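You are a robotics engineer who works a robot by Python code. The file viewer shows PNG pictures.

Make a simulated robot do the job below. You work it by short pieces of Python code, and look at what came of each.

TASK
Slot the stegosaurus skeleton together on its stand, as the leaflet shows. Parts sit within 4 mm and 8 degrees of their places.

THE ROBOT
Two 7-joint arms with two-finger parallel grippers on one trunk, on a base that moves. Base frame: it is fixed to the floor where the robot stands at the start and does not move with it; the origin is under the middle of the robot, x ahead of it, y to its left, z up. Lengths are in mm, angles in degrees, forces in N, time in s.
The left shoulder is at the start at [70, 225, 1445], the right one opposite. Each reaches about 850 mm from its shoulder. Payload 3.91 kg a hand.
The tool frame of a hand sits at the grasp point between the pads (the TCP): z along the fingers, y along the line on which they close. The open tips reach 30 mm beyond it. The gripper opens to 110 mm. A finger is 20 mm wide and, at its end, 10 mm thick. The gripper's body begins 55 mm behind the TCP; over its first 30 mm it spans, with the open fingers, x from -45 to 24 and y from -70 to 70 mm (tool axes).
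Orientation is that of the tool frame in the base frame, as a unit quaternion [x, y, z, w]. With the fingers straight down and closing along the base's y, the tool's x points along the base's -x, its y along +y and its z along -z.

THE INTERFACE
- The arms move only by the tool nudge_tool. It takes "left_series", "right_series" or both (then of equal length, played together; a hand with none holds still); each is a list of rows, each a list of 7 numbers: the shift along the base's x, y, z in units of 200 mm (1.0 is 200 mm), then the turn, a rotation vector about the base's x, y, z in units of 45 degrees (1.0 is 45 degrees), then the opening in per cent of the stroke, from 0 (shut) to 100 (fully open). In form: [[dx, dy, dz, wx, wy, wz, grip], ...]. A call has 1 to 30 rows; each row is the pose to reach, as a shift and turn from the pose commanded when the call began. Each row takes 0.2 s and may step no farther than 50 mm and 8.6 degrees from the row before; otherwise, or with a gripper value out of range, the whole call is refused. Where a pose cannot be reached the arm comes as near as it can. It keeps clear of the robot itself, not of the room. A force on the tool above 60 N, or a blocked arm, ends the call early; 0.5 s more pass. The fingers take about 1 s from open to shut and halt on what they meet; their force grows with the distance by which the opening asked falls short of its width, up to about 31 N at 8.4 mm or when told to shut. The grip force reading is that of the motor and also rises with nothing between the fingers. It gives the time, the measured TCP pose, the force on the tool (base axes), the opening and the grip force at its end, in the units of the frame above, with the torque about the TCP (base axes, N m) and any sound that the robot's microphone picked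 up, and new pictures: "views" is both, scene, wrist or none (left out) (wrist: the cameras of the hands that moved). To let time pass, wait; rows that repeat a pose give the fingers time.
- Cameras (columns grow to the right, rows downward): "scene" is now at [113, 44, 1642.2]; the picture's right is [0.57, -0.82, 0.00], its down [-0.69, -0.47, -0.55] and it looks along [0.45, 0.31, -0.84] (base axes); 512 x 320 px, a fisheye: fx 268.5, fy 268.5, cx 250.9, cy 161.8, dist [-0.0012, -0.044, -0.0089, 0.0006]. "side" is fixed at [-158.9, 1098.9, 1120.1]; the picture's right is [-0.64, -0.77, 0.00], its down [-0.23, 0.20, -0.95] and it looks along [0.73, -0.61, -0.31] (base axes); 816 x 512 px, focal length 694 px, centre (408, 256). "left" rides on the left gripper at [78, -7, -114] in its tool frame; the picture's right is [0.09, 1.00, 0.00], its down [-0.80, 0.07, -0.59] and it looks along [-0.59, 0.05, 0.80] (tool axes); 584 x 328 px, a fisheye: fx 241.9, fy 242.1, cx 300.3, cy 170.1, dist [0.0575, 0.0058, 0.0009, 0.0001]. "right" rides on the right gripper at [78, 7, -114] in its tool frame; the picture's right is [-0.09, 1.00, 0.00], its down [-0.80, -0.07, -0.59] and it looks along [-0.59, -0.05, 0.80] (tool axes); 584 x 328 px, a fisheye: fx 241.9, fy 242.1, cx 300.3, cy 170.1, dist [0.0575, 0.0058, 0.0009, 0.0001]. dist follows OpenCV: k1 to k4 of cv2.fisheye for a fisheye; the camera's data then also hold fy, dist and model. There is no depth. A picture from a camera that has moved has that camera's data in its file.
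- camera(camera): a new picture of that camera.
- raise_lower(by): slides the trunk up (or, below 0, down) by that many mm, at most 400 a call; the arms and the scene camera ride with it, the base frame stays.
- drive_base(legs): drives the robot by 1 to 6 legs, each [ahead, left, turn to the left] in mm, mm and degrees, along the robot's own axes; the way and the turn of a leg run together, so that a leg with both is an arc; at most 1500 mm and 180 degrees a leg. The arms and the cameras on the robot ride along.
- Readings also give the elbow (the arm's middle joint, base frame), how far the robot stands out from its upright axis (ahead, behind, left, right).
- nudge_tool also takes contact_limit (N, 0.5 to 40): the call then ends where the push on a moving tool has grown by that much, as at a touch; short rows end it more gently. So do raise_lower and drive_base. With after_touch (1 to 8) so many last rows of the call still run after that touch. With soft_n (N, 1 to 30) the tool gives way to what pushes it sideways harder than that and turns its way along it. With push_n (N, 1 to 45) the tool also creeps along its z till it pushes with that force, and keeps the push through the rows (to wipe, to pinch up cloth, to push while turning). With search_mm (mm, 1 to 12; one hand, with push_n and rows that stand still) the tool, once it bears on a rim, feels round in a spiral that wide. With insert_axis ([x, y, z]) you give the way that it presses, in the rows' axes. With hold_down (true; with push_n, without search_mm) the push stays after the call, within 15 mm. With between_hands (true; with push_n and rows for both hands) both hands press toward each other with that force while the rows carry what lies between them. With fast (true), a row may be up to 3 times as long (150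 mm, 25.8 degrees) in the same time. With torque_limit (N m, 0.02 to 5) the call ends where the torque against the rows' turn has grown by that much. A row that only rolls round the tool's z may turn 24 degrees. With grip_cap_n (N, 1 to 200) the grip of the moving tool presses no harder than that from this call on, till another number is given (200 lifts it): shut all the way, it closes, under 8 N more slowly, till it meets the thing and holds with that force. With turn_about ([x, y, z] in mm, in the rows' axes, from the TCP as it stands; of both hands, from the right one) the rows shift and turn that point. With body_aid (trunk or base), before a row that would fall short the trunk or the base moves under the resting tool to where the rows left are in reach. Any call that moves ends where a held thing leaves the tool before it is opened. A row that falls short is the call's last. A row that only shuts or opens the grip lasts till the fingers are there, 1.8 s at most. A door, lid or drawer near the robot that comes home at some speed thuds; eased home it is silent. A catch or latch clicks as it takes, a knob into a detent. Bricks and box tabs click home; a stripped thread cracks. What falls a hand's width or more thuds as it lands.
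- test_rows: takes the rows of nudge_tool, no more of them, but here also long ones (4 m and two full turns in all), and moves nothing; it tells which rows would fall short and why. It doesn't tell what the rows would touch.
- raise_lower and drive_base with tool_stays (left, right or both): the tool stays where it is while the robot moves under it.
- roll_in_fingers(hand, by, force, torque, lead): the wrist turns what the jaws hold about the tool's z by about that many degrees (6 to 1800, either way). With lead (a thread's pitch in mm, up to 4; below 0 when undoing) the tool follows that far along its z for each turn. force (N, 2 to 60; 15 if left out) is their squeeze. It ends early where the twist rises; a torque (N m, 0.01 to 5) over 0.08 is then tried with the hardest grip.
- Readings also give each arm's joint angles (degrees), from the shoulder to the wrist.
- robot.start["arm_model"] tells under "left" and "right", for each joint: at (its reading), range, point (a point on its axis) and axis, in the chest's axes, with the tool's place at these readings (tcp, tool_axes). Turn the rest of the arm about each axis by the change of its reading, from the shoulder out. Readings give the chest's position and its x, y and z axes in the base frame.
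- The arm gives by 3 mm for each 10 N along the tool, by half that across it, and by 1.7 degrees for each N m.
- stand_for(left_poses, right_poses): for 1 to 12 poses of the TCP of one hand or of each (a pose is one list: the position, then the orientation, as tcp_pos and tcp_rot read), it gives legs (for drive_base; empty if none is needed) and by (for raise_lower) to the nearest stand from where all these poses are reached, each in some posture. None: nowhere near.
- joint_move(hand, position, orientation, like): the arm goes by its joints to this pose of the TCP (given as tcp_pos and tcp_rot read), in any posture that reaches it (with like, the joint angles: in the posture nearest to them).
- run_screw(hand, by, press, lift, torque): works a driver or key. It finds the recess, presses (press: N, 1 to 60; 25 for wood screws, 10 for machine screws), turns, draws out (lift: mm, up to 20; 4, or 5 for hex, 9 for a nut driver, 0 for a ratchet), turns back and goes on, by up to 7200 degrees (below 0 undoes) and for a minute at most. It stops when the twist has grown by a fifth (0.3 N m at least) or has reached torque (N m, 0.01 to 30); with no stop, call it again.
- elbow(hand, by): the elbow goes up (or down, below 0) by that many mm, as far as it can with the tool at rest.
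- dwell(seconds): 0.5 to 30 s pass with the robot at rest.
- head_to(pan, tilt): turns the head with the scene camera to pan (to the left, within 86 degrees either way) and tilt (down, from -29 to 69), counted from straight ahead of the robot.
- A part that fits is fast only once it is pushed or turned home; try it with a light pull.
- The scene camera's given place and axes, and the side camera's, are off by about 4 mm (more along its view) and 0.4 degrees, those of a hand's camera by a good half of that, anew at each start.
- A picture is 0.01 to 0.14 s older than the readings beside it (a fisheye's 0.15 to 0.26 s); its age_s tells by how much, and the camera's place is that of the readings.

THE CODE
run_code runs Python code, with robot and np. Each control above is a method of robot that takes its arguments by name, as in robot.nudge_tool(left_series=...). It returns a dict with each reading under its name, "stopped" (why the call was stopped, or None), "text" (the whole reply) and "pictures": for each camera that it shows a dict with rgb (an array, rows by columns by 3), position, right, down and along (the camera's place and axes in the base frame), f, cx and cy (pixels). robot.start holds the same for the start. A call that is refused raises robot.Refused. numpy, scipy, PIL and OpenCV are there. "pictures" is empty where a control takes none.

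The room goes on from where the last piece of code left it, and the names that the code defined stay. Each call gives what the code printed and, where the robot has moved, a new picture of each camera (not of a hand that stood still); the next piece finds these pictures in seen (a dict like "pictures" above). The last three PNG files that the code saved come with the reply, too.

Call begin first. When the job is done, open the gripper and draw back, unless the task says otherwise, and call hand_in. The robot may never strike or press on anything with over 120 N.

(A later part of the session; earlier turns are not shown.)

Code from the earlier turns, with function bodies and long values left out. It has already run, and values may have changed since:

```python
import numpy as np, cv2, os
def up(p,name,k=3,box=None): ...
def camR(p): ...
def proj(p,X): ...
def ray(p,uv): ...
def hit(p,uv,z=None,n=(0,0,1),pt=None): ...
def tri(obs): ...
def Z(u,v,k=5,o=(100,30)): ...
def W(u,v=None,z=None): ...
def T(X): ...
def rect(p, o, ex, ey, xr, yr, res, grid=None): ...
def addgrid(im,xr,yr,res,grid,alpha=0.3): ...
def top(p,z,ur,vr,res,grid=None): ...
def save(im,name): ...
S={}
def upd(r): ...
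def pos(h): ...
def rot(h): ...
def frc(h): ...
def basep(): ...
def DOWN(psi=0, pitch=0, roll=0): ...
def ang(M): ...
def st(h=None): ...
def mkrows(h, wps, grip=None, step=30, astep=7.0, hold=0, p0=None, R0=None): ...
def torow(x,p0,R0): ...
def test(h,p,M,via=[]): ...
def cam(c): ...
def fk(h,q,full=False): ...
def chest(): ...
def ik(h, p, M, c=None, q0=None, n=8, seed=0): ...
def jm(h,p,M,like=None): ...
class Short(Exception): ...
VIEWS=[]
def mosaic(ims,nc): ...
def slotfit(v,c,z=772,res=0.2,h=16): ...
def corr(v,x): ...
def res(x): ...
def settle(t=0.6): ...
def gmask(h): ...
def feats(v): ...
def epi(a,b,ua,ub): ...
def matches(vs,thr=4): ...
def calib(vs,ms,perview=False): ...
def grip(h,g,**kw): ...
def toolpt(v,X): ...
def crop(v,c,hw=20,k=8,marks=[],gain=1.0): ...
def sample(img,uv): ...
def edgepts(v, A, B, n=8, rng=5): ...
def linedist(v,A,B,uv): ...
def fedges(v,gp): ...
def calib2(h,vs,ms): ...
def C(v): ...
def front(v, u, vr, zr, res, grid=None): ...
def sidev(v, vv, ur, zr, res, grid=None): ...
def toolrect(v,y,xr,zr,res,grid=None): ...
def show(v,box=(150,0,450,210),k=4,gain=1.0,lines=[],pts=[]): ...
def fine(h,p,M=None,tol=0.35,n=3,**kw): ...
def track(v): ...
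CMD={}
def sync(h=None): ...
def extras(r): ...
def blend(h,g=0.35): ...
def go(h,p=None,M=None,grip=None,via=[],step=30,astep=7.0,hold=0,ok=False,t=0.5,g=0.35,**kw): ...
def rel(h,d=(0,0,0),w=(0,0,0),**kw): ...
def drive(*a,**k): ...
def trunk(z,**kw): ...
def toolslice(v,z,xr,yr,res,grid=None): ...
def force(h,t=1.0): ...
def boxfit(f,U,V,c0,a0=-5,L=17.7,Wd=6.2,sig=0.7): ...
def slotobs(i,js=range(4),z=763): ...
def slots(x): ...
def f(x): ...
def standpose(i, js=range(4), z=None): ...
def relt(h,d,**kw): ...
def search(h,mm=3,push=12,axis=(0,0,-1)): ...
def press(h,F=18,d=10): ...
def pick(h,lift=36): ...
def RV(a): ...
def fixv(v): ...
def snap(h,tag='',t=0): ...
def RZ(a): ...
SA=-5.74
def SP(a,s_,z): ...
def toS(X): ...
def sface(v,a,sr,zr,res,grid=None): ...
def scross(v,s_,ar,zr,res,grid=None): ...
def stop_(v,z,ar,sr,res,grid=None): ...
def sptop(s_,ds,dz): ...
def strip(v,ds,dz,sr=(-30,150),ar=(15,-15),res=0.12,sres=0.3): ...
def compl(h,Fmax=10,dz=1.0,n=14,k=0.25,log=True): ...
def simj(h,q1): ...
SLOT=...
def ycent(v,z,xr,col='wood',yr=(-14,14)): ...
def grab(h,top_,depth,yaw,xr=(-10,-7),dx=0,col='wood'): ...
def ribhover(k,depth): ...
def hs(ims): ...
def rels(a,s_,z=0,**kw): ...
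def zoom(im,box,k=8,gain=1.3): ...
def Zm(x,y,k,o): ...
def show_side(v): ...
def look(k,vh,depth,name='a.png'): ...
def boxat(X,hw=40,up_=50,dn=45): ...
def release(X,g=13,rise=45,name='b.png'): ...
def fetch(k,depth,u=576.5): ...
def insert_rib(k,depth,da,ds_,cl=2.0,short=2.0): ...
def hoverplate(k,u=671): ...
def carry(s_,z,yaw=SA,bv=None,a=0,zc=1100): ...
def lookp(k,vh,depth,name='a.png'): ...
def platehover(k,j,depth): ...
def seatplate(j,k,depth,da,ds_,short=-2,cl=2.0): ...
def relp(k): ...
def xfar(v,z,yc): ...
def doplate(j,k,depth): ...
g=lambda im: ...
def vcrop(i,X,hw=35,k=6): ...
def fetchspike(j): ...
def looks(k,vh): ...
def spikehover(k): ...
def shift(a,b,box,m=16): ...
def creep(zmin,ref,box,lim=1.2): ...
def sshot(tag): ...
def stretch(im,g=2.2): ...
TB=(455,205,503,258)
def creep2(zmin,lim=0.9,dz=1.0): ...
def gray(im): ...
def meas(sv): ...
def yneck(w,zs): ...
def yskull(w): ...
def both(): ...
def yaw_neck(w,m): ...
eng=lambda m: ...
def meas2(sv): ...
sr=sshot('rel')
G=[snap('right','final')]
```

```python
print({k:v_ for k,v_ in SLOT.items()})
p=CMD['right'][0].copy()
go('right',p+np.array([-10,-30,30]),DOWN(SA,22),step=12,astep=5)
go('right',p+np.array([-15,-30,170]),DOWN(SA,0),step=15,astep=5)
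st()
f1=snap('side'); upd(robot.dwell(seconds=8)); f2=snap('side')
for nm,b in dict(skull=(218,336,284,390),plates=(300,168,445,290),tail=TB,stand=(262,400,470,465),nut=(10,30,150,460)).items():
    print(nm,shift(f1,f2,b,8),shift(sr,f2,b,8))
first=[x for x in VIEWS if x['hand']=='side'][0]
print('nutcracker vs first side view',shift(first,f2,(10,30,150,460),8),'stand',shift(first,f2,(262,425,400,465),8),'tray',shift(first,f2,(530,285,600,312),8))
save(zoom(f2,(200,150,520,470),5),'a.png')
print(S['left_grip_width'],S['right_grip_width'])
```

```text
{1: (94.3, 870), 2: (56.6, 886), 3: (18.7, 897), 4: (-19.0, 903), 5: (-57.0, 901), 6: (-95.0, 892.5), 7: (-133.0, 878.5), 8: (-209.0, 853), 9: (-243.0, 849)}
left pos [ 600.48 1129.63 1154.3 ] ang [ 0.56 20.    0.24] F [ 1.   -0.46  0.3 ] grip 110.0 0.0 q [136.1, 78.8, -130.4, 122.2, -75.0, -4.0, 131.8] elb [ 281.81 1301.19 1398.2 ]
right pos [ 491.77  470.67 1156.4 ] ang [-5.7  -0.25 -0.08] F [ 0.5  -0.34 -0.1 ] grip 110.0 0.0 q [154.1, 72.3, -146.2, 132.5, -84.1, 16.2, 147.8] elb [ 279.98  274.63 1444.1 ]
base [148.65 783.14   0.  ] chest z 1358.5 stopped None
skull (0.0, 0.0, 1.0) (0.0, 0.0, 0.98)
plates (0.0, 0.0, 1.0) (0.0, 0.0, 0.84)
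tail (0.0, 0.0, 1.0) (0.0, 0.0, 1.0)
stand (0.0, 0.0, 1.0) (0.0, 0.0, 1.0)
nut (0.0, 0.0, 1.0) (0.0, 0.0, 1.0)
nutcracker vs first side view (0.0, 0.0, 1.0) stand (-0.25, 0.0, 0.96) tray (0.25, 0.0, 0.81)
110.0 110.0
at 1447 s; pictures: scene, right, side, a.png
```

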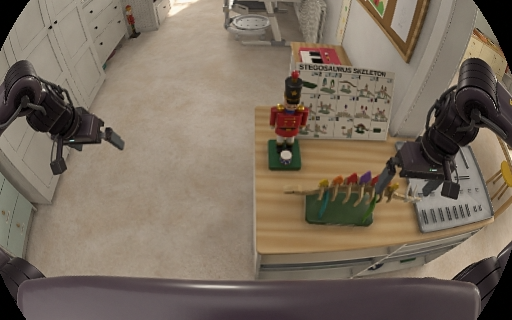

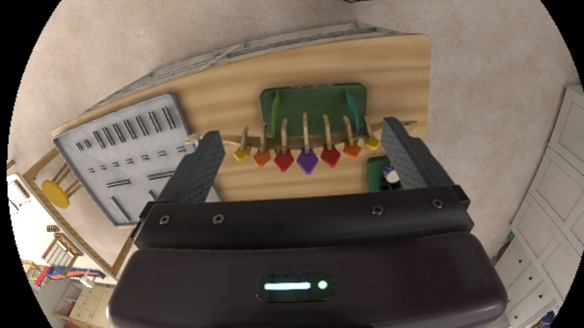

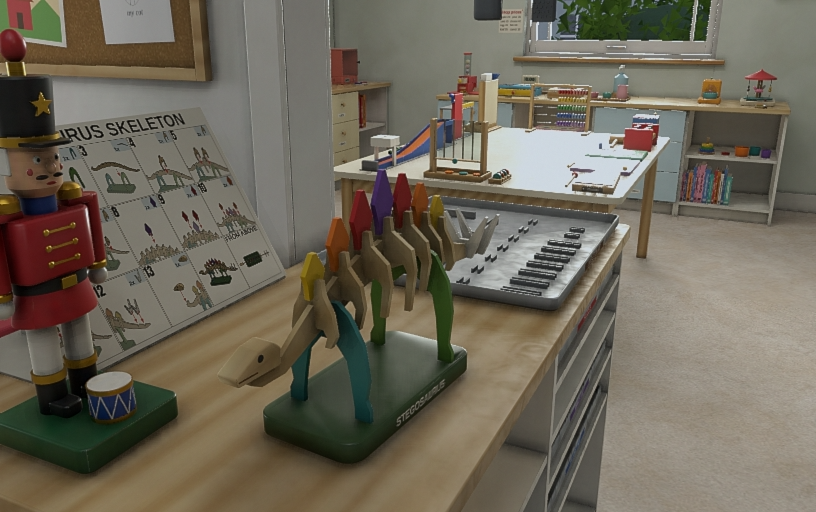

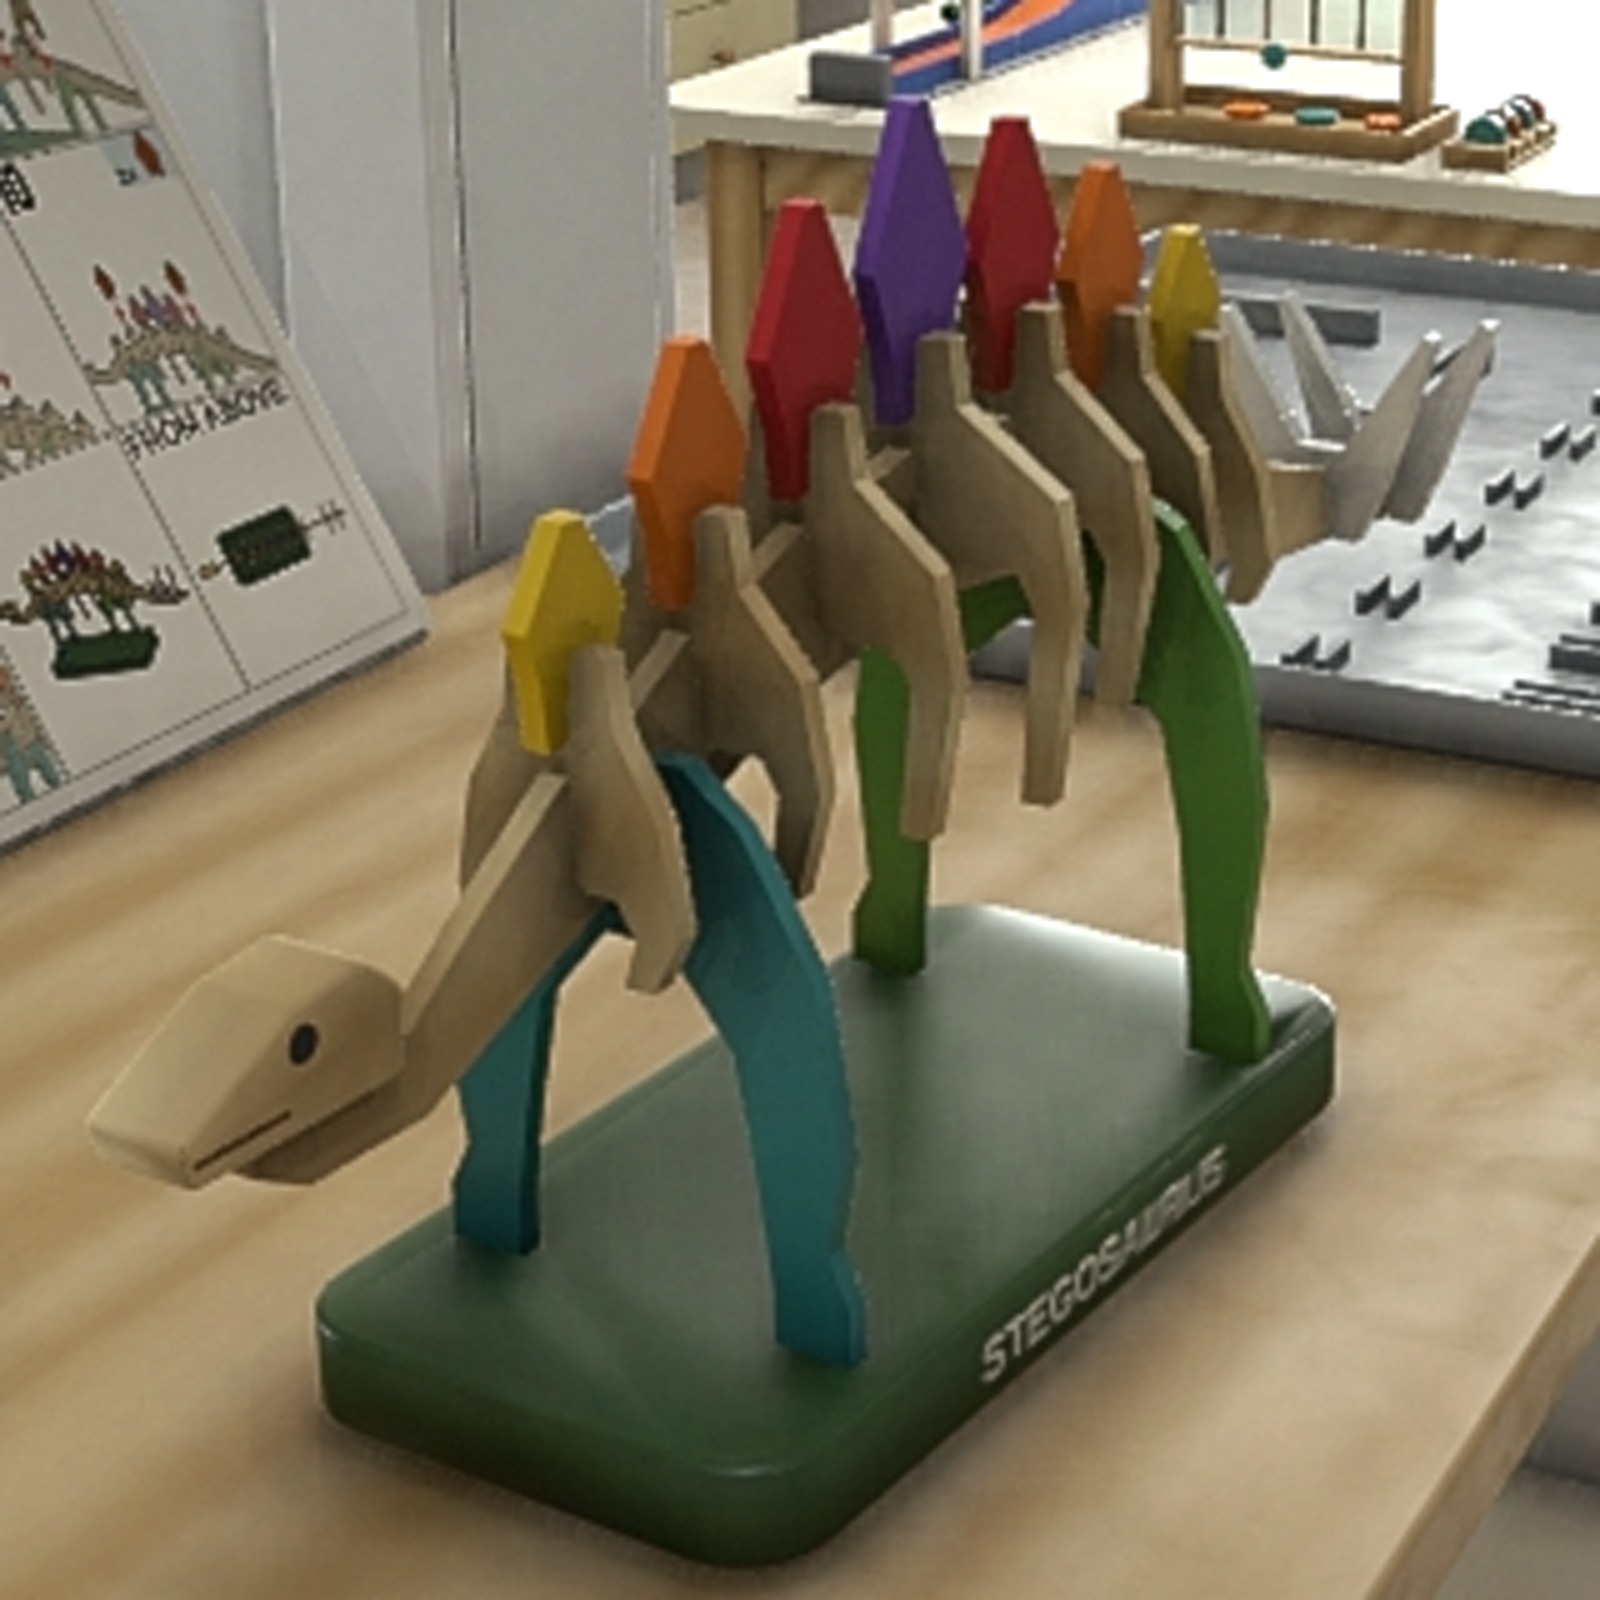

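Request:
hand_in()

```text
Handed in.
```

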